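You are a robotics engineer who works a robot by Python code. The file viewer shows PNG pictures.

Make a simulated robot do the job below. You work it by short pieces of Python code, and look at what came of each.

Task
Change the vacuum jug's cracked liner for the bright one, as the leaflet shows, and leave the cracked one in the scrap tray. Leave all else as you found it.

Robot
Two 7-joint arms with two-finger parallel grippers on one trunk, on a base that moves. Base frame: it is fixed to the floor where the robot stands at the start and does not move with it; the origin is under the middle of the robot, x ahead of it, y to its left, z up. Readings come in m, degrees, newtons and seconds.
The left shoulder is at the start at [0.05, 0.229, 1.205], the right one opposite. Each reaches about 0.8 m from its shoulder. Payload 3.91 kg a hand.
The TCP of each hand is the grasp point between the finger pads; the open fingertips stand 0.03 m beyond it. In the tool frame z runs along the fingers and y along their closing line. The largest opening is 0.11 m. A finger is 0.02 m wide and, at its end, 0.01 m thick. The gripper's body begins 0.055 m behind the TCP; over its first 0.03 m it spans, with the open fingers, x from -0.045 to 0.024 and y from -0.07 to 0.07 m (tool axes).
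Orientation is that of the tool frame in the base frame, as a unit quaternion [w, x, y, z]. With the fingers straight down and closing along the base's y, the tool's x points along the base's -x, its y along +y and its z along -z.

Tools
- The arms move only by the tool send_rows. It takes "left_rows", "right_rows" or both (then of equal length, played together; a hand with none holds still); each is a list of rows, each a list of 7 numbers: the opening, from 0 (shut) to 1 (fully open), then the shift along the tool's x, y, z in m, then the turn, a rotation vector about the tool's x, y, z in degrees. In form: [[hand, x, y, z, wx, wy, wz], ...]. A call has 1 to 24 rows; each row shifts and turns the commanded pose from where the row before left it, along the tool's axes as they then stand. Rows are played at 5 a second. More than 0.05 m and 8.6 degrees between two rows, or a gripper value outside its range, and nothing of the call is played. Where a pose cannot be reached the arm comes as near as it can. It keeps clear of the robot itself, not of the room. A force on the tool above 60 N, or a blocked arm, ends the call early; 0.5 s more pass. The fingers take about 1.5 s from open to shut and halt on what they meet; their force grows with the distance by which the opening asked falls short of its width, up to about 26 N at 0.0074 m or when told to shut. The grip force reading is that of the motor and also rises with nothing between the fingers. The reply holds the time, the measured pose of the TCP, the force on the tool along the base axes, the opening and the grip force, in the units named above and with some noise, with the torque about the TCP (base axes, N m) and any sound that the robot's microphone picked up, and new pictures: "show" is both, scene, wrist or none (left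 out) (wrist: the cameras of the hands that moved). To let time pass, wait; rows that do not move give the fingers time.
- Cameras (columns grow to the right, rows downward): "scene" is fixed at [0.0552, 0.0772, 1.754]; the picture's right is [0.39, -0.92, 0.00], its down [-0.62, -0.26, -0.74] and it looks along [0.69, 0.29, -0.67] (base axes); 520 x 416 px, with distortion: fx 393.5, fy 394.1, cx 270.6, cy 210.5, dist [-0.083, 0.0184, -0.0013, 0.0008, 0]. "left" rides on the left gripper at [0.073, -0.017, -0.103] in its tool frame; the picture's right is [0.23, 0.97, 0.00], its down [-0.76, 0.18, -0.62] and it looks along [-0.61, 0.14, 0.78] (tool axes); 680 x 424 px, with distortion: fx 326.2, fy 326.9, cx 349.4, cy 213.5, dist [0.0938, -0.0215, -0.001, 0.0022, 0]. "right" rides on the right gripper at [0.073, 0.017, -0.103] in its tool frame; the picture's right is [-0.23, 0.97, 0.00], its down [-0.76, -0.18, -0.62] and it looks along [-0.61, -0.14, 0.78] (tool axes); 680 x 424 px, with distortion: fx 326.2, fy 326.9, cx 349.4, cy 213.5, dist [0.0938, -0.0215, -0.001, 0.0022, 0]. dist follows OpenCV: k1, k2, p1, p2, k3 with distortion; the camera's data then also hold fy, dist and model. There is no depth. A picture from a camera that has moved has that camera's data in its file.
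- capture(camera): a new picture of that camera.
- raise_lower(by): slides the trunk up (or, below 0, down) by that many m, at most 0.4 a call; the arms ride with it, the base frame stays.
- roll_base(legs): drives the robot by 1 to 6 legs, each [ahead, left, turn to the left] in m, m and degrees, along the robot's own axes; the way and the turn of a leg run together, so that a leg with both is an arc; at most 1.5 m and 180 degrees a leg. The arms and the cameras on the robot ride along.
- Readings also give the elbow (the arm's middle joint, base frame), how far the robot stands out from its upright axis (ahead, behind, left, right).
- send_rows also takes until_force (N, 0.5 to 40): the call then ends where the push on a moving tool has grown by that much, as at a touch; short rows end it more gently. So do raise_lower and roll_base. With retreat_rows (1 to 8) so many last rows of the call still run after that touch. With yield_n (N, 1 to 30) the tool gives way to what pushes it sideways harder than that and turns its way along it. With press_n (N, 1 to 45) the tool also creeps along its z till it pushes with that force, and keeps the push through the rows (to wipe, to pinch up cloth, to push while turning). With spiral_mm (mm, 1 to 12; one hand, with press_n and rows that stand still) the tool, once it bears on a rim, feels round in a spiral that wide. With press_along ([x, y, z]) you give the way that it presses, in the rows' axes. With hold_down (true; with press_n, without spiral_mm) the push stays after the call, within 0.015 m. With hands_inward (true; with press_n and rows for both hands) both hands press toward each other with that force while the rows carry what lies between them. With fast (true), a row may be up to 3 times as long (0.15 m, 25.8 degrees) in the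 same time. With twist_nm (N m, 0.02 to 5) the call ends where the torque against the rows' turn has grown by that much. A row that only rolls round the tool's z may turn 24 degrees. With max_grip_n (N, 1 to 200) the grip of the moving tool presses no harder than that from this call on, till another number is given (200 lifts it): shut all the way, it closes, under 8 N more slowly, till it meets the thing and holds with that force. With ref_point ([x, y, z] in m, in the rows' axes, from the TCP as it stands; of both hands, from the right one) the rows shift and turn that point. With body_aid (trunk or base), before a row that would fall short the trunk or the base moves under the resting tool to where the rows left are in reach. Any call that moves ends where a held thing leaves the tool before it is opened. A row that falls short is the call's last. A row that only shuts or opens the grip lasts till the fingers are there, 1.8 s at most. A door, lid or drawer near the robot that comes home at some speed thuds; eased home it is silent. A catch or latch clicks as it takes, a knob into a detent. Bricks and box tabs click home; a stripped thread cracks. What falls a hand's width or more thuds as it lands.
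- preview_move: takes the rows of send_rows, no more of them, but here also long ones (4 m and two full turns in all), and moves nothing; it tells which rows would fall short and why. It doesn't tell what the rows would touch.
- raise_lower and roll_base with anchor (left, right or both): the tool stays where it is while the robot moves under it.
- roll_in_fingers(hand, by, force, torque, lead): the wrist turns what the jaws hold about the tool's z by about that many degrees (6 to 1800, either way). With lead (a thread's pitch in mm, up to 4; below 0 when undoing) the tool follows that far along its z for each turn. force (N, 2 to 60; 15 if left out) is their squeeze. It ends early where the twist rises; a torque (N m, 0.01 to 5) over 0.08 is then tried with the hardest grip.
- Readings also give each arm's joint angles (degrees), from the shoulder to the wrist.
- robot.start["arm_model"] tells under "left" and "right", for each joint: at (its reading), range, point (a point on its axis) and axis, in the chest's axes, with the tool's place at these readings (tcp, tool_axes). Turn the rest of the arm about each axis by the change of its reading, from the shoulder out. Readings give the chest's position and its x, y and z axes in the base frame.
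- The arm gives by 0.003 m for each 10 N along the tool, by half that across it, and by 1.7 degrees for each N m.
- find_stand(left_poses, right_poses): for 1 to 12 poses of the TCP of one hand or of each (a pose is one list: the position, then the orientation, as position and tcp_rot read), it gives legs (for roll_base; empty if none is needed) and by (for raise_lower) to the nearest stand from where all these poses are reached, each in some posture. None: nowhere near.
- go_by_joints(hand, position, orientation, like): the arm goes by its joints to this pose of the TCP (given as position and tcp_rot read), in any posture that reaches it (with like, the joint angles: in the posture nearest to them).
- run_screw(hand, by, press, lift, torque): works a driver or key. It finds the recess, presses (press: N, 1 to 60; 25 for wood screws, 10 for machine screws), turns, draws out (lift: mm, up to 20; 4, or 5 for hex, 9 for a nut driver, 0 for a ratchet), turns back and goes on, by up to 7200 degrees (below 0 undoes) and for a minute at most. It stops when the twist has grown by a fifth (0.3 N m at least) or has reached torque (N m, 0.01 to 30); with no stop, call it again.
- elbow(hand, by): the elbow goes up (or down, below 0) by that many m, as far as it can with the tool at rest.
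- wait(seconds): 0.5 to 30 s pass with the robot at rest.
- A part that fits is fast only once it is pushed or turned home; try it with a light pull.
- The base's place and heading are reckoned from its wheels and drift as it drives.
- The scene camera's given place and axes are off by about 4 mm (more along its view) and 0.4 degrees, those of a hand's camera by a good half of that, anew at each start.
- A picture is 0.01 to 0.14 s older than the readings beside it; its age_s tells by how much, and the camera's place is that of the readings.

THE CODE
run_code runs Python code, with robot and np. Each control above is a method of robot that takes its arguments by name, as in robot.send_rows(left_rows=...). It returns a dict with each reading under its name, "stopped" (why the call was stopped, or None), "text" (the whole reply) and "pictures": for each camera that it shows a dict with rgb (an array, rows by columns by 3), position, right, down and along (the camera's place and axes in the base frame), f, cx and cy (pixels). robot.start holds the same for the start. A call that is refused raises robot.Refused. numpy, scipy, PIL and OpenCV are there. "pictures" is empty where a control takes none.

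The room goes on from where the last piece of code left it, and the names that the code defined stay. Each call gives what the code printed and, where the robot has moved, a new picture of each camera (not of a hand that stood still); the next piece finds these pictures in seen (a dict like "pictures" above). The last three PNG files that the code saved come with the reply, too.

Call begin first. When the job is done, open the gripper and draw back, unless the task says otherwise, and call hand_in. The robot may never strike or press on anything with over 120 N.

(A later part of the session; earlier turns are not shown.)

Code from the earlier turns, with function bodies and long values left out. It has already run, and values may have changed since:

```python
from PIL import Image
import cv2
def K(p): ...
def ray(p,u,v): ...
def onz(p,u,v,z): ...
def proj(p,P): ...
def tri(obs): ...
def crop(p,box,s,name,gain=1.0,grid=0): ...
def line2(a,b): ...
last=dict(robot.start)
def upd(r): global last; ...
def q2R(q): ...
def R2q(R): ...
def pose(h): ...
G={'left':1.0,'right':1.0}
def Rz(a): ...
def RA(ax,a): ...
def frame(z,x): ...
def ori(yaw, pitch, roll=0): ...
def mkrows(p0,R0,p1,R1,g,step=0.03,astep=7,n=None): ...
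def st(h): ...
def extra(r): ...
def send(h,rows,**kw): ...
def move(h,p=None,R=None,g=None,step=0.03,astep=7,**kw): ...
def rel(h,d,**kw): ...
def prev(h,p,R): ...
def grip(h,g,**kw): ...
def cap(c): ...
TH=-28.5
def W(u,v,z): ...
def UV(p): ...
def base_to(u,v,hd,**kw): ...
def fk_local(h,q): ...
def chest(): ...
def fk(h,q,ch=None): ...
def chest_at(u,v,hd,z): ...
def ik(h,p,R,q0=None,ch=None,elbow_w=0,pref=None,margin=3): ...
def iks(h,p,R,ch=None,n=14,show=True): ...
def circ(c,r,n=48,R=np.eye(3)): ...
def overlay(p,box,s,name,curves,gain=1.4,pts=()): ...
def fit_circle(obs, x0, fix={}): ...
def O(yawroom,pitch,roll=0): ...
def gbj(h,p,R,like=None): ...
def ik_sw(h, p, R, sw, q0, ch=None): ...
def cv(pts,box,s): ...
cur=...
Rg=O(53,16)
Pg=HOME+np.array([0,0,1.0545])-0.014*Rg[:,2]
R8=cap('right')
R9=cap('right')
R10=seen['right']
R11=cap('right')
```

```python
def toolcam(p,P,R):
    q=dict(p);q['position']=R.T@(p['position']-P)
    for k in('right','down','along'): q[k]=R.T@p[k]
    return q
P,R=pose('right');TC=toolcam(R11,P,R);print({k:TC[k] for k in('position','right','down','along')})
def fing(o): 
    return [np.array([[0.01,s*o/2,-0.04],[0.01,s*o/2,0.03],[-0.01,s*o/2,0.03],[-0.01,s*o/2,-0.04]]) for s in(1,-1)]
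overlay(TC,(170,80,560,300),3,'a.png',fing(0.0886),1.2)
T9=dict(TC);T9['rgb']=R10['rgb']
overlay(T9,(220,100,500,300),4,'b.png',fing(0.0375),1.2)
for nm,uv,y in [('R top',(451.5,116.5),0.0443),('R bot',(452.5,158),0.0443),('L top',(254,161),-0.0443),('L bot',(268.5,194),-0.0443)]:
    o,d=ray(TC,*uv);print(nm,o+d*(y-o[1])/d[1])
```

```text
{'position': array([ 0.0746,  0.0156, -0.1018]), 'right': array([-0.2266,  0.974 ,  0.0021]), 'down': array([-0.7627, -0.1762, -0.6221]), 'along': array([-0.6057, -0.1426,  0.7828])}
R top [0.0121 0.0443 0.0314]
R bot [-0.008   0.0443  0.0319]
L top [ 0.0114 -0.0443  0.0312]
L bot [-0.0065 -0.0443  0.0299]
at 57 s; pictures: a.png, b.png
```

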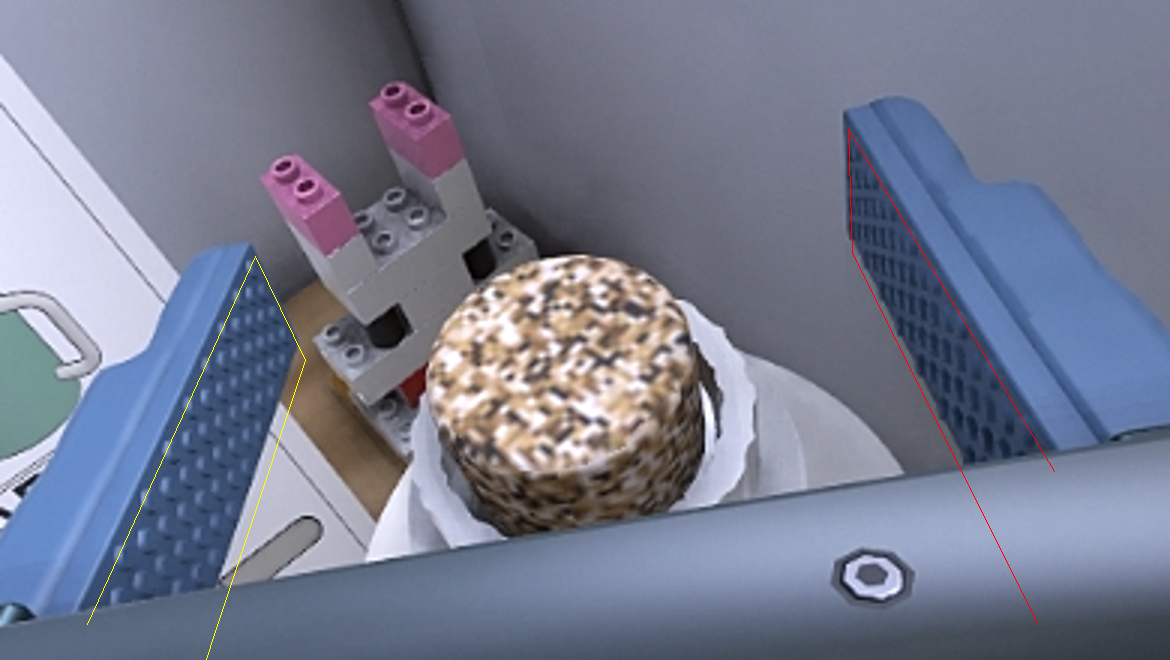

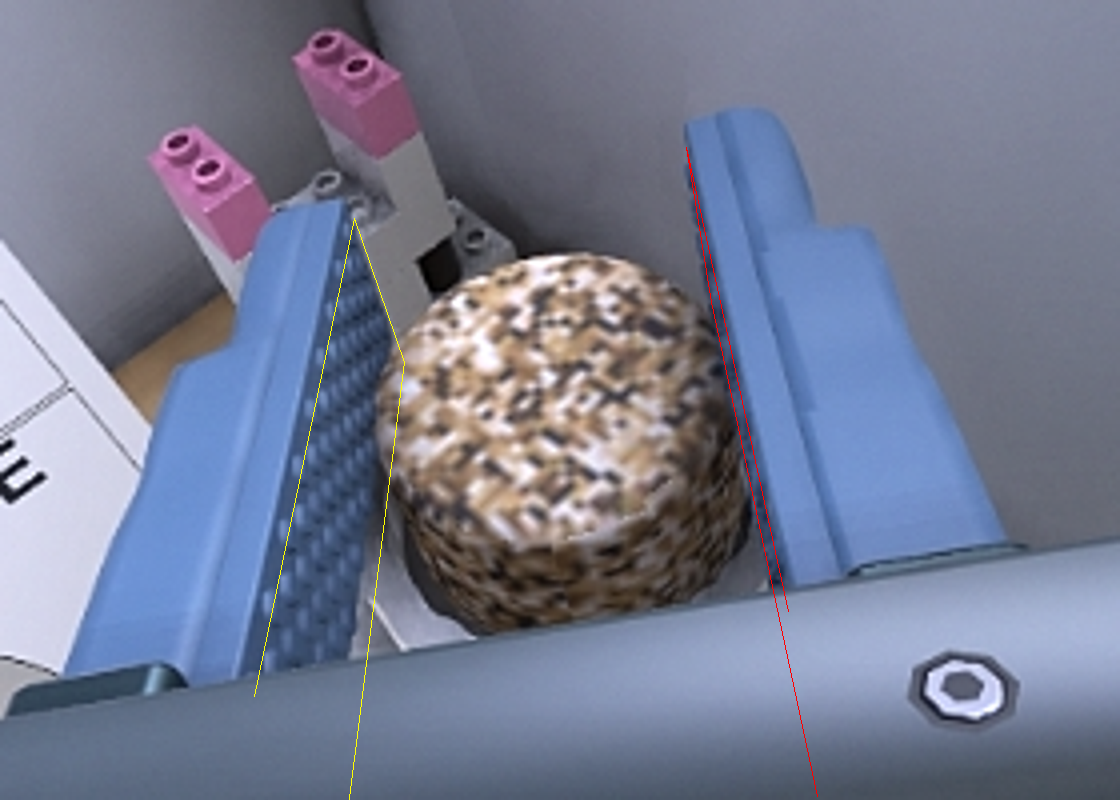

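```python
Pg2=Pg+np.array([-0.001,0.0,-0.004])
move('right',Pg2+np.array([0,0,0.01]),Rg,step=0.01);move('right',Pg2,Rg,step=0.004,until_force=4);st('right')
send('right',[[0.58,0,0,0,0,0,0]]);send('right',[[0.0,0,0,0,0,0,0]]);st('right')
def quiet(): pass
def extra(r):
    for l in r['text'].split('\n'):
        if not any(l.startswith(s) for s in ('left_','right_','time','trunk travel','robot x','stands out','chest ')) and l.strip() and 'joints allow' not in l: print('  >>',l)
def nudge(h,d,n=1,still=3,g=None,**kw):
    p,R=pose(h);g=G[h] if g is None else g
    rows=[[g]+list(map(float,R.T@np.array(d)/n))+[0,0,0]]*n+[[g,0,0,0,0,0,0]]*still
    return send(h,rows,**kw)
def sf(h): print(h,UV(pose(h)[0]),'F',UV(last[h+'_ft_force']).round(1),'T',UV(last[h+'_wrist_torque']).round(2),last[h+'_opening'],last[h+'_finger_force'])
for i in range(5):
    nudge('right',[0,0,0.0015]);sf('right')
```

```text
>> right joints allow a turn about the tool's z of: [170.0, -270.0]
  >> right joints allow a turn about the tool's z of: [170.0, -260.0]
right p [1.2642 0.2708 1.0538] z [ 0.875  0.397 -0.275] x [0.251 0.114 0.961] F [-0.4, -0.2, 0.7] T [0.03, -0.03, 0.02] open 0.0886 gf 0.1 q [65.9, 74.6, -70.8, 61.7, -159.2, 24.6, 70.2]
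  >> right joints allow a turn about the tool's z of: [170.0, -260.0]
  >> right joints allow a turn about the tool's z of: [170.0, -260.0]
right p [1.2636 0.2725 1.0558] z [ 0.874  0.404 -0.27 ] x [0.245 0.113 0.963] F [-0.9, 1.3, 3.2] T [0.03, -0.2, -0.07] open 0.0567 gf 26.3 q [66.0, 74.7, -70.6, 61.7, -158.9, 24.3, 69.7]
right [0.9806 0.8424 1.0558] F [-1.8  1.6  2.6] T [ 0.12 -0.12  0.01] 0.0567 26.1
right [0.9805 0.8425 1.0558] F [-0.6  0.2  1.4] T [ 0.18 -0.16  0.03] 0.0567 26.2
right [0.9808 0.8419 1.057 ] F [-0.1  0.8 -3.4] T [ 0.19 -0.04  0.09] 0.0567 25.3
right [0.9811 0.8417 1.0573] F [ 0.1  0.  -3.7] T [-0.   -0.04  0.01] 0.0567 25.6
right [0.9811 0.8406 1.0584] F [ 0.7 -0.2 -5.2] T [-0.03  0.01 -0.02] 0.0567 25.8
at 66 s; pictures: scene, right
```

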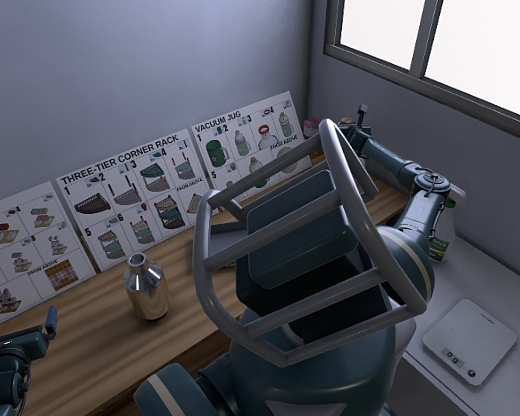

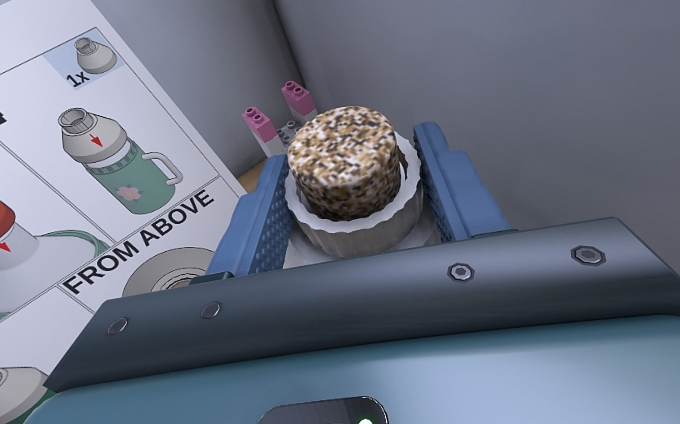

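```python
Ra=seen['right']
for i in range(5):
    nudge('right',[0,0,0.0012]);sf('right')
Rb=cap('right')
crop(Ra,(250,80,480,280),3,'a.png',1.2,20);crop(Rb,(250,80,480,280),3,'b.png',1.2,20)
```

```text
right [0.9809 0.841  1.059 ] F [ 0.8  0.1 -5.6] T [-0.01  0.03  0.01] 0.0567 25.5
right [0.9825 0.8431 1.0601] F [ 0.1 -0.6 -6.9] T [-0.02  0.04  0.01] 0.0567 26.1
right [0.9817 0.8415 1.0625] F [ 0.3 -0.4 -6.2] T [-0.05  0.05  0.  ] 0.0567 25.9
right [0.9807 0.8419 1.0637] F [ 0.2  0.6 -5.1] T [-0.02  0.01  0.  ] 0.0567 25.2
right [0.9802 0.8418 1.0679] F [ 0.4  0.2 -6. ] T [-0.05 -0.02  0.  ] 0.0567 25.5
at 71 s; pictures: scene, right, a.png, b.png
```

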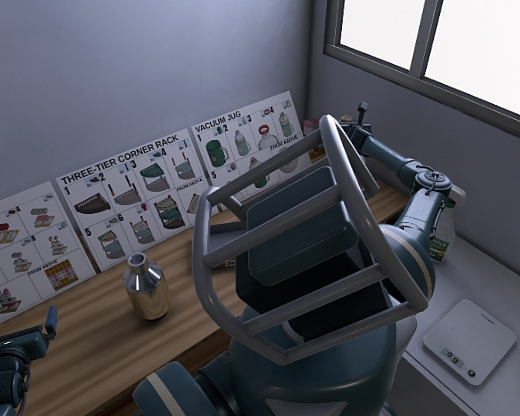

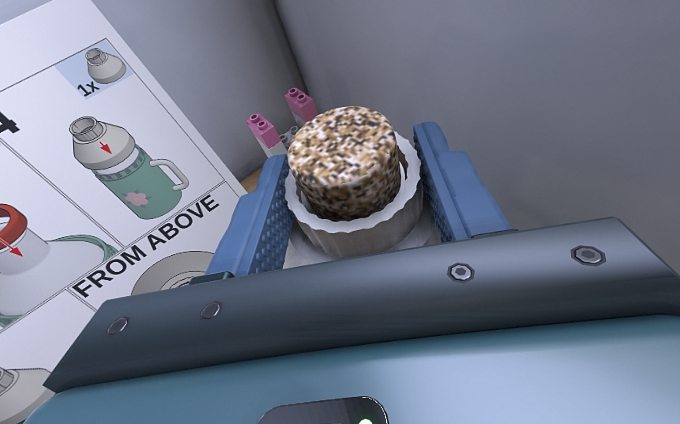

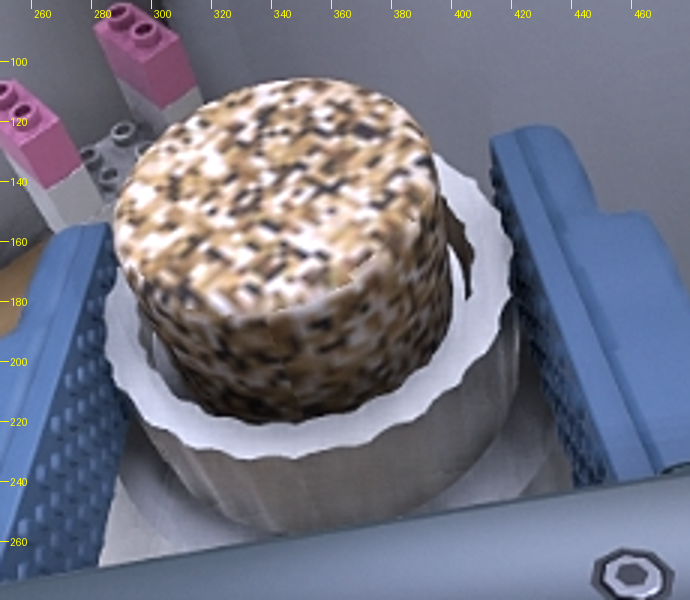

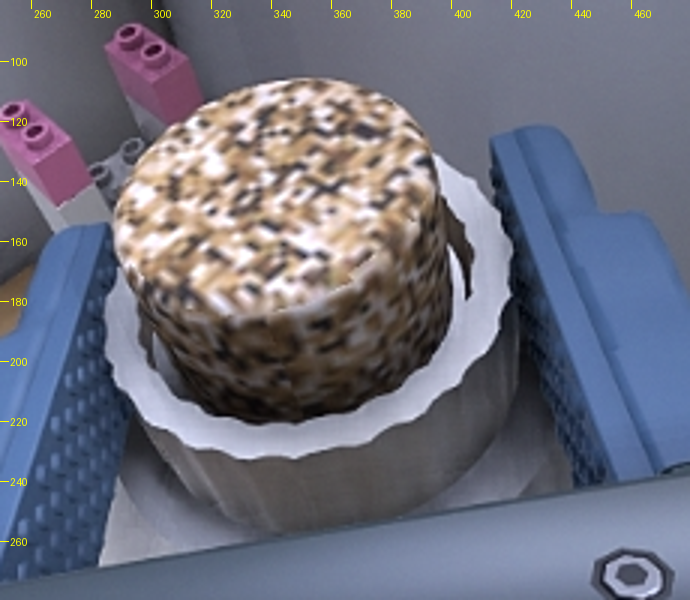

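```python
def slip(a,b,box=(300,115,390,220)):
    f=lambda p:cv2.cvtColor(p['rgb'],cv2.COLOR_RGB2GRAY)[box[1]:box[3],box[0]:box[2]].astype(np.float32)
    (dx,dy),s=cv2.phaseCorrelate(f(a),f(b),cv2.createHanningWindow((box[2]-box[0],box[3]-box[1]),cv2.CV_32F));return round(dx,2),round(dy,2),round(s,2)
print(slip(Ra,Rb),last['chest position'])
upd(robot.wait(seconds=6));sf('right');print(slip(Rb,cap('right')))
for i in range(2):
    nudge('right',[0,0,0.008]);sf('right');nudge('right',[0,0,-0.008]);sf('right')
print(slip(Rb,cap('right')),last['chest position'])
```

```text
(0.03, -0.01, 0.98) [0.3537, 0.1124, 1.1813]
right [0.9802 0.8419 1.0682] F [ 0.2 -0.4 -5.5] T [-0.01  0.    0.  ] 0.0567 25.4
(0.03, -0.01, 0.95)
right [0.9809 0.8418 1.0742] F [ 0.1 -0.2 -6.5] T [-0.04  0.05  0.03] 0.0567 25.6
right [0.9812 0.841  1.0679] F [ 0.9  0.3 -5.9] T [-0.01 -0.03 -0.02] 0.0567 25.8
right [0.9806 0.8419 1.0761] F [ 0.4 -0.5 -6.3] T [-0.01 -0.    0.02] 0.0567 26.4
right [0.9801 0.8399 1.0671] F [ 0.4  0.3 -7.2] T [-0.03  0.03  0.02] 0.0567 26.4
(0.1, -0.03, 0.98) [0.3534, 0.1128, 1.1732]
at 80 s; pictures: scene
```

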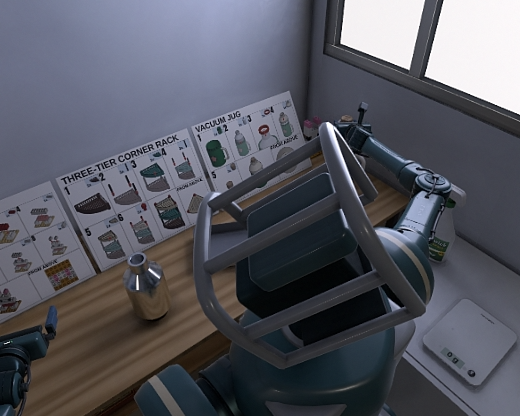

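```python
rel('left',[0,0,0.10],step=0.02)
move('left',W(-0.05,0.66,1.17),O(25,25),step=0.025);st('left')
L8=cap('left')
move('left',W(0.05,0.60,1.18),O(45,25),step=0.025);st('left');sf('right')
L9=cap('left')
crop(L8,(140,0,560,300),3,'a.png',1.6,20);crop(L9,(140,0,560,300),3,'b.png',1.6,20)
```

```text
left p [0.2722 0.6017 1.1699] z [ 0.904 -0.058 -0.423] x [ 0.422 -0.025  0.906] F [-0.3, -0.1, 0.0] T [-0.01, -0.02, 0.01] open 0.1099 gf 0.1 q [-1.0, 75.1, 27.5, 114.1, -50.2, 70.4, -41.2]
  >> left hand out of reach, approached as far as the arm can: row 5 (row 5: joint 4 at its end (1 is at the shoulder); short by 0.014 m and 2.0 degrees)
  off by 0.0168 2.4
left p [0.3225 0.5177 1.1756] z [ 0.877  0.222 -0.427] x [0.414 0.102 0.904] F [0.1, -0.3, -0.3] T [0.01, 0.01, -0.03] open 0.1099 gf 0.1 q [-8.8, 72.3, 41.8, 143.9, -77.5, 58.3, 3.5]
right [0.9799 0.84   1.0674] F [-0.3  1.  -6.7] T [-0.02  0.01 -0.01] 0.0567 26.2
at 86 s; pictures: scene, left, a.png, b.png
```

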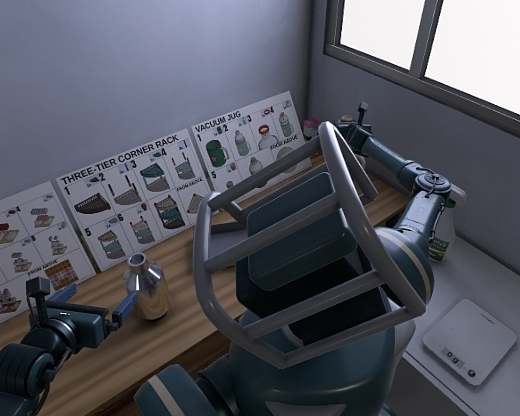

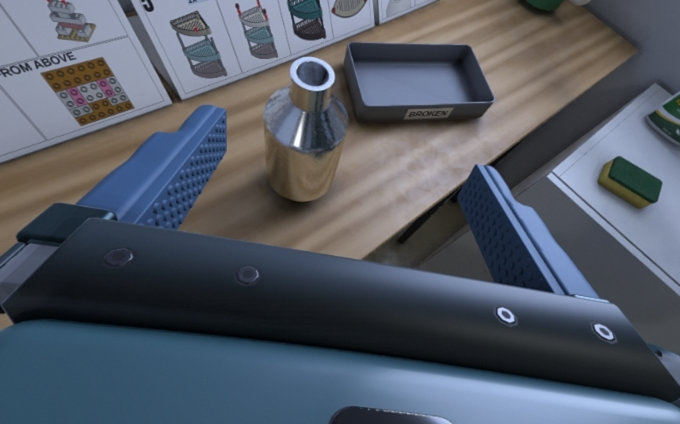

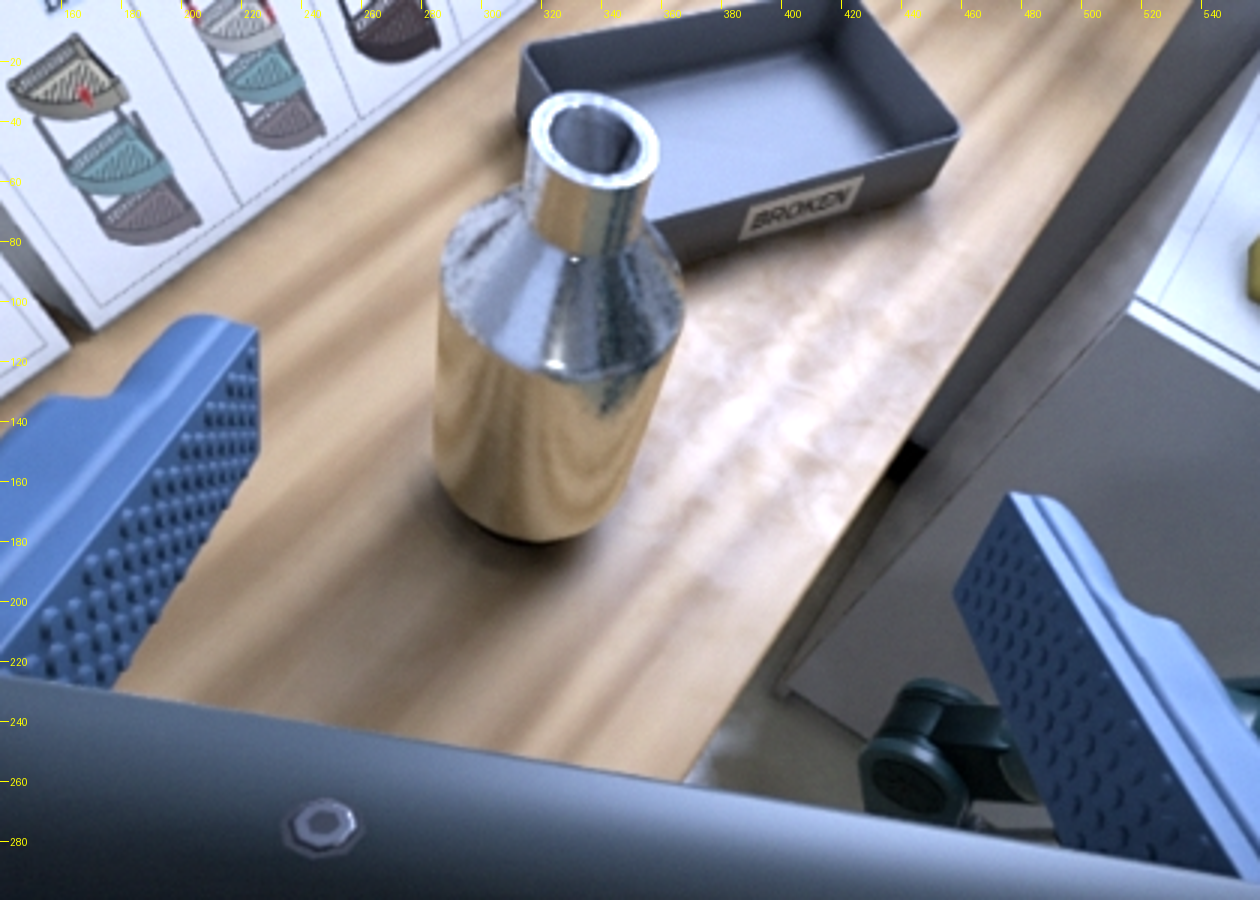

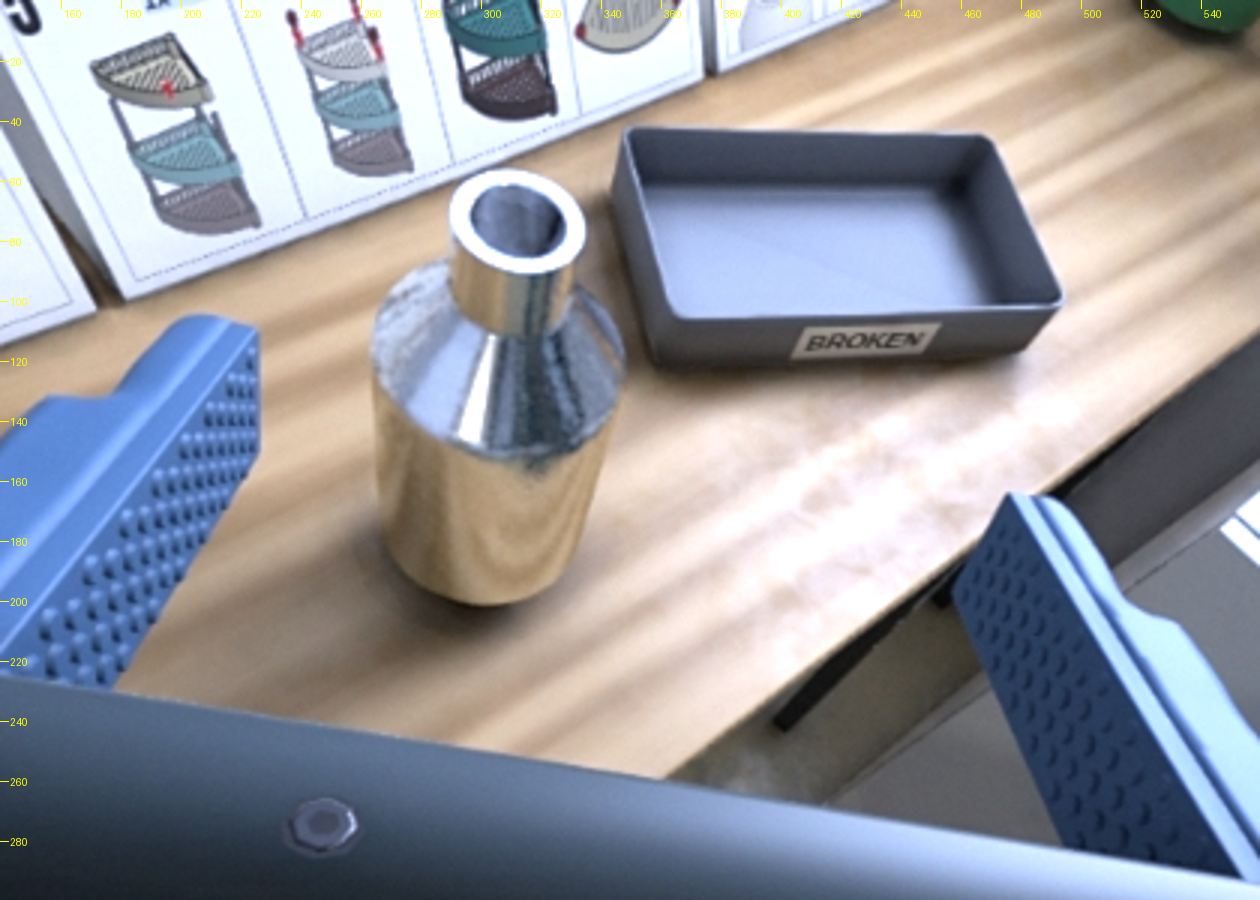

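```python
B=(140,0)
x,e=fit_circle([(L8,cv([(529,135),(545,100),(590,91),(640,110),(660,150),(640,183),(595,188),(548,170)],B,3)),(L9,cv([(450,220),(470,180),(515,169),(565,187),(586,228),(565,265),(520,274),(468,255)],B,3))],[*W(0.15,0.75,1.058),0.022]);print('liner top',UV(x[:3]),x[3],e);LT=x
x,e=fit_circle([(L8,cv([(442,280),(465,335),(520,372),(580,381),(650,360),(684,305),(455,225)],B,3)),(L9,cv([(372,355),(395,410),(450,447),(520,458),(590,430),(626,370),(390,290)],B,3))],[*W(0.15,0.75,0.99),0.048]);print('liner shoulder',UV(x[:3]),x[3],e)
x,e=fit_circle([(L8,cv([(537,233),(560,251),(595,256),(632,240)],B,3)),(L9,cv([(455,300),(480,328),(520,337),(560,320)],B,3))],[*W(0.15,0.75,1.02),0.022],fix={0:LT[0],1:LT[1],3:LT[3]});print('neck base',UV(x[:3]),x[3],e)
for n,a,b in [('tray BL',(524,45),(627,127)),('tray FR',(961,131),(1063,302)),('leaflet',(94,331),(127,299))]:
    X,e=tri([(L8,*cv([a],B,3)[0]),(L9,*cv([b],B,3)[0])]);print(n,UV(X),e)
print('tray',[UV(onz(L9,*cv([p],B,3)[0],0.885)).round(3) for p in [(625,126),(991,133),(1066,304),(675,319)]])
print('tray foot',[UV(onz(L9,*cv([p],B,3)[0],0.84)).round(3) for p in [(658,365),(1020,353)]])
print('edge',[UV(onz(L9,*cv([p],B,3)[0],0.84)).round(3) for p in [(665,777),(1260,337)]],[UV(onz(L8,*cv([p],B,3)[0],0.84)).round(3) for p in [(682,780),(1190,0)]])
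ch=chest_at(0.256,0.268,61.5,1.27)
J=W(0.305,0.685,0)
for hd in (-100,-120,-140):
  for pitch in (10,30):
    d=np.array([np.cos(np.radians(hd+TH)),np.sin(np.radians(hd+TH)),0]);P=J+0.10*d+np.array([0,0,0.915]);q=[-10,40,-20,120,-80,30,-60]
    for sw in (20,45,70):
        q,e,el=ik_sw('left',P,O(hd+180,pitch),sw,q,ch);print(hd,pitch,sw,q.round(0),round(e,1),UV(el).round(2))
```

```text
liner top [0.1645 0.7688 1.0504] 0.0228041254798656 0.716387423814178
liner shoulder [0.164  0.7699 0.9867] 0.0487176647698547 0.93461094565637
neck base [0.1645 0.7688 1.0227] 0.0228041254798656 0.7794242697216828
tray BL [0.3976 0.9263 0.8869] [0.0007, 0.0007]
tray FR [0.5467 0.6821 0.8851] [0.0002, 0.0002]
leaflet [0.1062 0.9892 0.8412] [0.0012, 0.0012]
tray [array([0.4  , 0.93 , 0.885]), array([0.622, 0.805, 0.885]), array([0.547, 0.68 , 0.885]), array([0.326, 0.803, 0.885])]
tray foot [array([0.331, 0.808, 0.84 ]), array([0.547, 0.683, 0.84 ])]
edge [array([0.16 , 0.616, 0.84 ]), array([0.715, 0.591, 0.84 ])] [array([0.073, 0.618, 0.84 ]), array([0.924, 0.59 , 0.84 ])]
-100 10 20 [ 11.  17. -86. 105. -68. -76. -92.] 0.0 [-0.04  0.38  0.97]
-100 10 45 [  31.   15. -107.  105.  -54.  -93.  -82.] 0.0 [-0.03  0.47  1.01]
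-100 10 70 [  48.    6. -126.  105.  -36. -108.  -67.] 0.0 [0.01 0.54 1.06]
-100 30 20 [  11.   15.  -80.  114.  -43.  -81. -108.] 0.0 [-0.04  0.38  0.97]
-100 30 45 [  33.   15. -100.  114.  -30.  -94.  -91.] 0.0 [-0.04  0.48  1.01]
-100 30 70 [  53.    9. -118.  114.  -14. -102.  -71.] 0.0 [-0.    0.56  1.08]
-120 10 20 [ -3.  29. -63. 113. -69. -36. -97.] 0.0 [-0.11  0.31  0.99]
-120 10 45 [ 20.  34. -90. 113. -64. -55. -85.] 0.0 [-0.13  0.41  1.02]
-120 10 70 [  43.   29. -117.  113.  -56.  -74.  -73.] 0.0 [-0.11  0.5   1.06]
-120 30 20 [  -1.   27.  -60.  123. -207.   51.   46.] 0.0 [-0.1   0.32  0.98]
-120 30 45 [  23.   33.  -85.  123. -209.   61.   70.] 0.0 [-0.13  0.42  1.02]
-120 30 70 [  48.   30. -111.  123. -206.   72.   91.] 0.0 [-0.11  0.52  1.08]
-140 10 20 [ -16.   22.  -29.  112. -103.   17.  -68.] 0.0 [-0.08  0.25  0.99]
-140 10 45 [ -1.  38. -52. 112. -59.  -5. -99.] 0.0 [-0.15  0.33  1.01]
-140 10 70 [ 24.  46. -83. 112. -76. -25. -67.] 0.0 [-0.18  0.41  1.06]
-140 30 20 [ -11.   22.  -32.  121. -152.   41.  -17.] 0.0 [-0.08  0.28  0.98]
-140 30 45 [   6.   38.  -54.  121. -169.   33.   18.] 0.0 [-0.15  0.36  1.02]
-140 30 70 [  33.   46.  -85.  121. -192.   33.   59.] 0.0 [-0.18  0.44  1.08]
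at 86 s; pictures: none, as the robot has not moved
```

```python
def jugpose(u,v,dz,yaw):
    R=O(yaw,16);return W(u,v,1.0545+dz)-0.014*R[:,2],R
def pathrows(h,wps,step=0.012,astep=2.5,g=None):
    p0,R0=pose(h);rows=[]
    for p1,R1 in wps:
        rows+=mkrows(p0,R0,p1,R1,G[h] if g is None else g,step,astep);p0,R0=p1,R1
    return rows
def prevpath(h,wps,n=4):
    p0,R0=pose(h);rows=[]
    for p1,R1 in wps:
        rows+=mkrows(p0,R0,p1,R1,G[h],n=n);p0,R0=p1,R1
    print(robot.preview_move(**{h+'_rows':rows})['text'])
wps=[jugpose(0.95,0.83,0.025,60),jugpose(0.80,0.78,0.03,80),jugpose(0.74,0.78,0.075,90),jugpose(0.50,0.76,0.075,122),jugpose(0.325,0.685,0.075,148),jugpose(0.325,0.685,0.0,148)]
prevpath('right',wps)
for cz in (1.173,1.24):
  q=last['right_joint angles']
  for p,R in wps:
    q,e,el=ik_sw('right',p,R,80,q,chest_at(0.256,0.268,61.5,cz));print(cz,q.round(0),round(e,1),UV(el).round(2))
```

```text
every row is in reach
1.173 [  30.   79.  -25.   77. -148.   28.   50.] 0.0 [0.79 0.37 1.12]
1.173 [ -40.   76.   43.  108. -139.   28.   41.] 0.0 [0.79 0.29 1.12]
1.173 [ -50.   79.   58.  113. -122.   29.   30.] 0.0 [0.79 0.29 1.14]
1.173 [  31.   81.  -25.  129. -114.   28.   23.] 0.0 [0.79 0.36 1.13]
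1.173 [  70.   66.  -65.  136. -113.   29.   23.] 0.0 [0.76 0.46 1.13]
1.173 [  54.   65.  -65.  135. -128.   22.   23.] 0.0 [0.76 0.44 1.09]
1.24 [  21.   74.  -21.   74. -161.   23.   59.] 0.0 [0.78 0.37 1.16]
1.24 [ -30.   71.   26.  105. -153.   22.   48.] 0.0 [0.78 0.29 1.15]
1.24 [ -36.   74.   36.  112. -134.   23.   33.] 0.0 [0.79 0.29 1.17]
1.24 [  13.   76.  -18.  128. -126.   22.   23.] 0.0 [0.78 0.35 1.17]
1.24 [  56.   65.  -65.  135. -126.   23.   23.] 0.0 [0.76 0.44 1.16]
1.24 [  43.   63.  -66.  130. -139.   15.   22.] 0.0 [0.75 0.43 1.13]
at 86 s; pictures: scene
```

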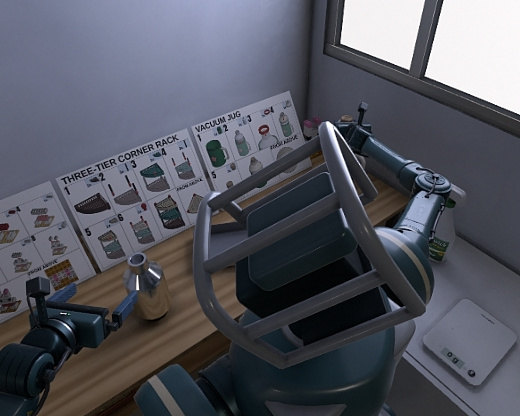

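```python
HOLD0=Rb
send('right',pathrows('right',wps[:2],0.01,2));sf('right');st('right');print(slip(HOLD0,cap('right')))
send('right',pathrows('right',wps[2:3],0.008,2));sf('right');st('right');print(slip(HOLD0,cap('right')),last['chest position'])
Lx=cap('left');crop(Lx,(300,0,680,250),3,'a.png',1.5,20)
```

```text
right [0.7981 0.7681 1.0887] F [-0.2 -1.1 -6.7] T [-0.02 -0.01  0.  ] 0.0567 25.9
right p [1.0679 0.2942 1.0887] z [ 0.603  0.749 -0.275] x [0.175 0.212 0.961] F [-0.7, -0.9, -6.7] T [-0.02, 0.0, 0.0] open 0.0567 gf 25.9 q [62.6, 98.9, -71.8, 108.0, -159.0, 20.2, 74.8]
(0.07, -0.07, 0.96)
right [0.7403 0.7672 1.1332] F [ 0.6 -0.6 -6. ] T [-0.04 -0.03 -0.03] 0.0567 25.9
right p [1.0167 0.321  1.1332] z [ 0.46   0.844 -0.278] x [0.126 0.248 0.961] F [0.3, -0.8, -6.0] T [-0.05, -0.01, -0.03] open 0.0567 gf 25.9 q [55.0, 100.8, -57.3, 113.6, -134.0, 18.5, 51.0]
(0.12, -0.09, 0.96) [0.3545, 0.1118, 1.1724]
at 93 s; pictures: scene, right, a.png
```

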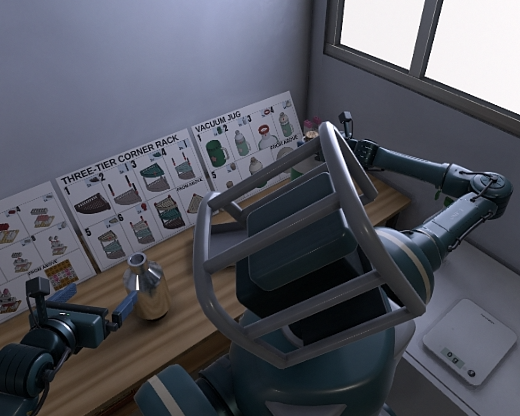

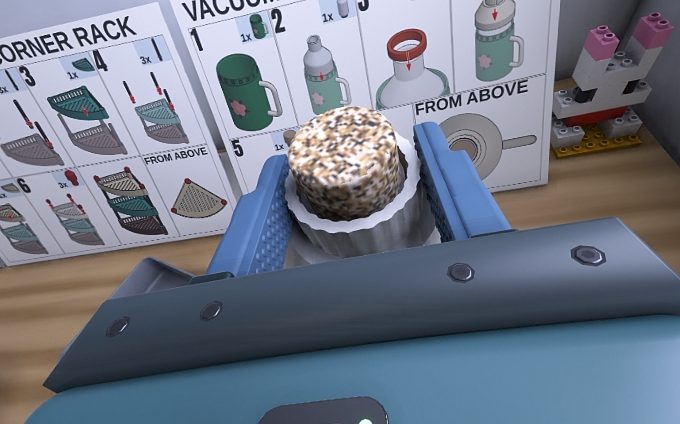

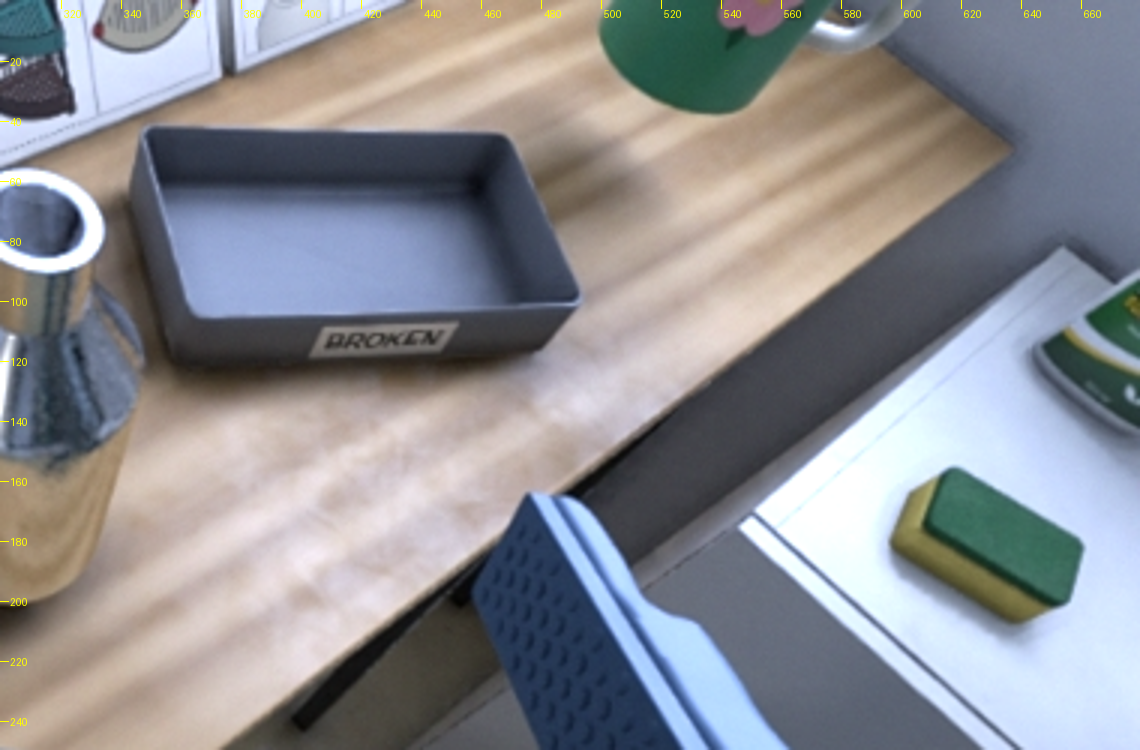

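```python
send('right',pathrows('right',wps[3:5],0.01,2));sf('right');st('right');print(slip(HOLD0,cap('right')),last['chest position'])
Lx=cap('left');crop(Lx,(200,0,580,280),3,'a.png',1.5,20)
```

```text
right [0.336  0.6765 1.1328] F [ 0.5  0.2 -5.7] T [-0.03 -0.04 -0.01] 0.0567 25.9
right p [0.6181 0.4342 1.1328] z [-0.476  0.838 -0.267] x [-0.128  0.235  0.964] F [0.5, -0.1, -5.7] T [-0.05, -0.02, -0.01] open 0.0567 gf 25.9 q [62.3, 63.1, -56.3, 136.4, -112.9, 32.2, 21.0]
(0.05, 0.04, 0.9) [0.3535, 0.1117, 1.1722]
at 103 s; pictures: scene, right, a.png
```

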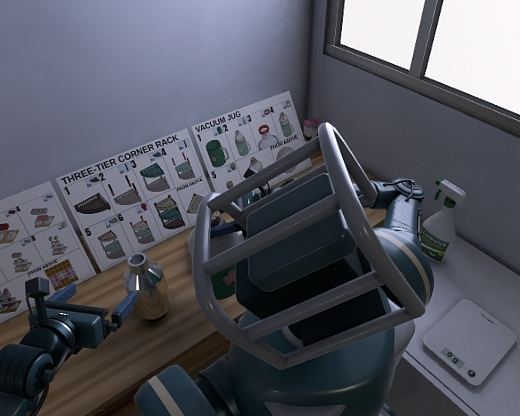

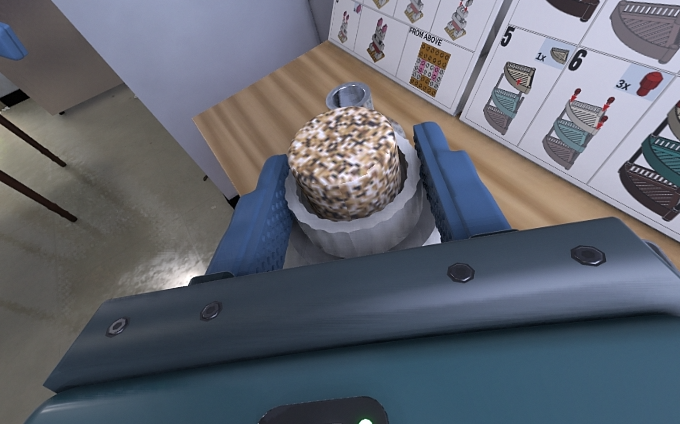

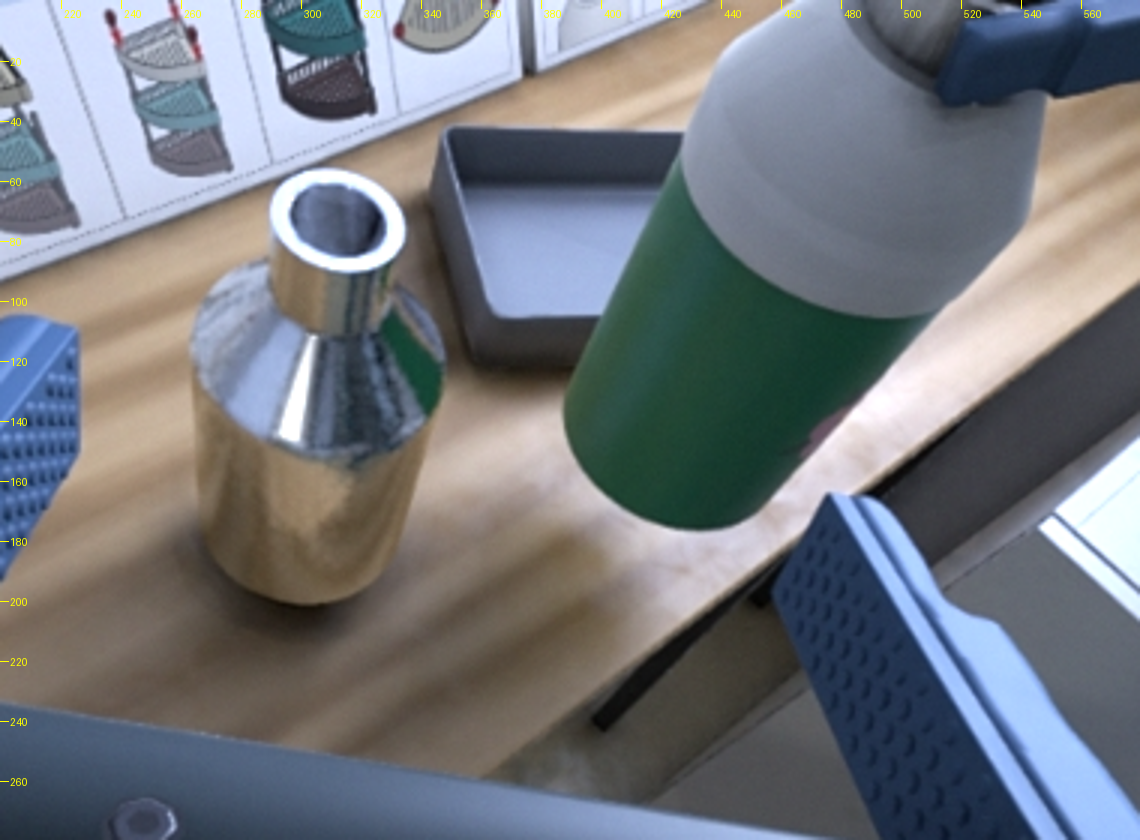

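```python
p,R=jugpose(0.325,0.688,0.008,148)
move('right',p,R,step=0.008);sf('right')
nudge('right',[0,0,-0.016],n=12,still=0,until_force=4);sf('right')
upd(robot.wait(seconds=0.6));sf('right')
Lx=cap('left');crop(Lx,(200,0,580,280),3,'a.png',1.5,20)
```

```text
right [0.3377 0.681  1.0685] F [ 0.6  0.6 -6. ] T [-0.04 -0.03 -0.02] 0.0567 25.4
  >> stopped in row 11 (right hand): the force on the tool changed by as much as was asked; the commanded pose now lies on the row's line, as far along as the tool got
STOP stopped in row 11 (right hand): the force on the tool changed by as much as was asked; the commanded pose now lies on the row's line, as far along as the tool got
right [0.3386 0.6818 1.0556] F [-0.6 -1.  -3.4] T [ 0.01  0.   -0.03] 0.0567 25.6
right [0.3361 0.6814 1.0569] F [ 0.9  0.5 -4.4] T [ 0.02 -0.02 -0.04] 0.0567 26.0
at 109 s; pictures: scene, right, a.png
```

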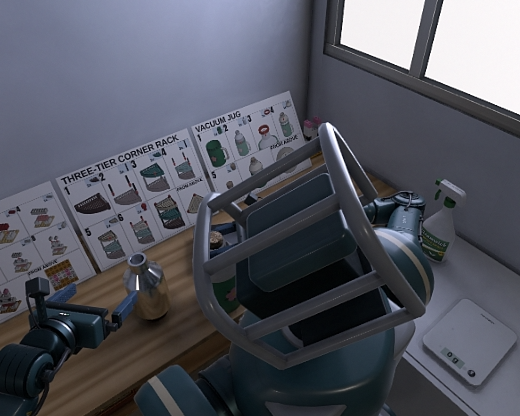

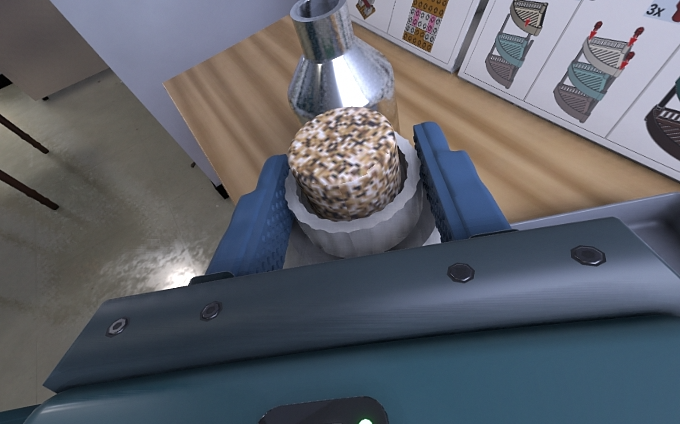

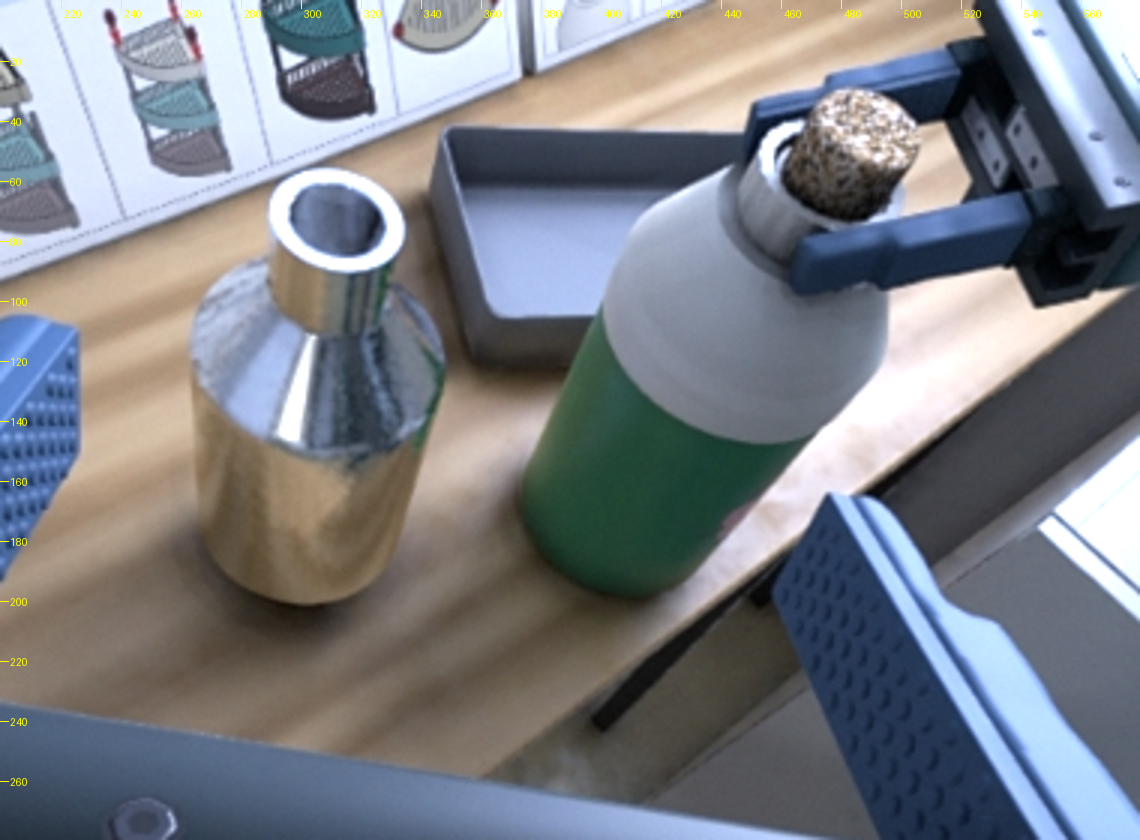

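```python
nudge('right',[0,0,-0.002],n=2);sf('right')
send('right',[[0.56,0,0,0,0,0,0]]);send('right',[[0.85,0,0,0,0,0,0]]);sf('right')
rel('right',[0,0,0.08],step=0.015)
r=upd(robot.raise_lower(by=0.095));extra(r);print(last['chest position'],last['trunk travel left (down, up)'])
J=W(0.325,0.688,0)
prev('right',J+[0,0,1.17],O(120,90))
move('right',J+[0,0,1.17],O(120,90));st('right');print(UV(last['right_elbow']))
```

```text
right [0.3367 0.6812 1.0566] F [ 1.4 -0.   2.3] T [ 0.01  0.07 -0.02] 0.0567 25.8
right [0.3376 0.682  1.0565] F [0.1 0.6 0.8] T [ 0.02 -0.01  0.  ] 0.0937 0.2
[0.3534, 0.1119, 1.2665] [-0.487, 0.016]
every row is in reach
right p [0.6143 0.4504 1.1701] z [ 0.003  0.003 -1.   ] x [-0.023  1.     0.003] F [0.3, 0.0, 0.6] T [0.0, 0.0, 0.0] open 0.0937 gf 0.0 q [94.8, 26.2, -78.9, 102.1, -83.2, 102.0, 47.1]
[0.608  0.6006 1.2951]
at 119 s; pictures: scene, right, left
```

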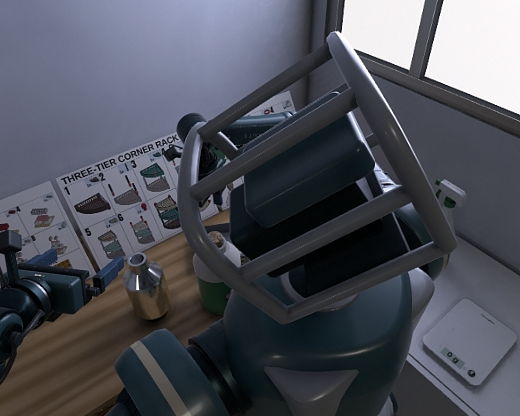

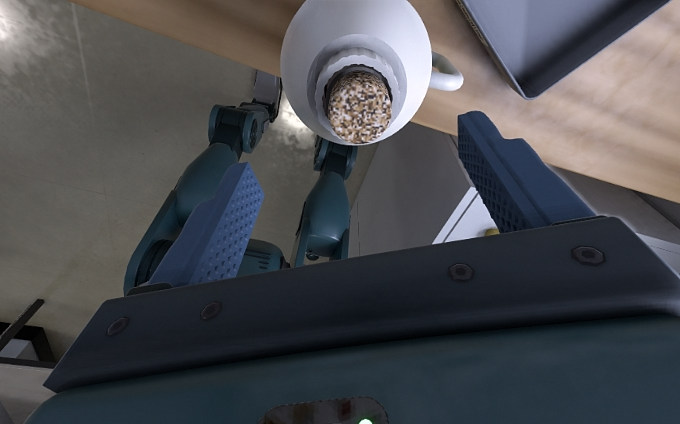

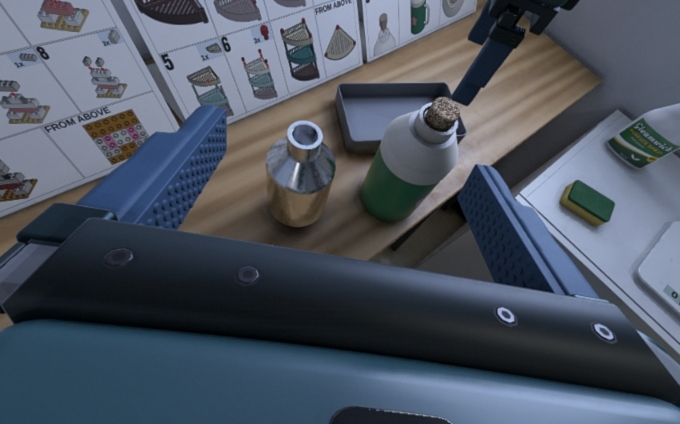

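```python
def shot(h,n=1):
    p=cap(h);P,R=pose(h);p=dict(p);p['P']=P;p['R']=R;return p
V1=[]
for yaw,z in [(120,1.14),(30,1.14),(120,1.115),(210,1.14),(300,1.14),(300,1.115),(210,1.115)]:
    # turn in steps under 180
    move('right',J+[0,0,z],O(yaw,90),step=0.02,astep=8.4)
    upd(robot.wait(seconds=0.5));V1.append(shot('right'))
    t=toolcam(V1[-1],V1[-1]['P'],V1[-1]['R']);print(yaw,UV(V1[-1]['P']),t['position'],t['along'],last['right_joint angles'][6])
ims=[cv2.resize(v['rgb'][0:240,240:480],None,fx=1.5,fy=1.5) for v in V1]+[np.zeros((360,360,3),np.uint8)]
Image.fromarray(np.vstack([np.hstack(ims[:4]),np.hstack(ims[4:])])).save('a.png')
```

```text
120 [0.3246 0.6869 1.1406] [ 0.075   0.0173 -0.1039] [-0.6088 -0.1409  0.7808] 46.9
30 [0.3253 0.6893 1.1411] [ 0.0723  0.0157 -0.1041] [-0.6075 -0.1421  0.7815] 136.6
120 [0.325  0.6872 1.1126] [ 0.0744  0.017  -0.105 ] [-0.6057 -0.1402  0.7832] 46.9
210 [0.3254 0.6879 1.1402] [ 0.0741  0.0191 -0.1046] [-0.6069 -0.1423  0.782 ] -42.8
300 [0.3253 0.688  1.1401] [ 0.0711  0.0168 -0.1054] [-0.6067 -0.1414  0.7822] -133.2
300 [0.3246 0.6891 1.1152] [ 0.0721  0.0195 -0.106 ] [-0.6079 -0.1412  0.7815] -133.1
210 [0.3243 0.6871 1.1154] [ 0.0729  0.0178 -0.1054] [-0.6065 -0.1425  0.7823] -42.4
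at 137 s; pictures: scene, right, a.png
```

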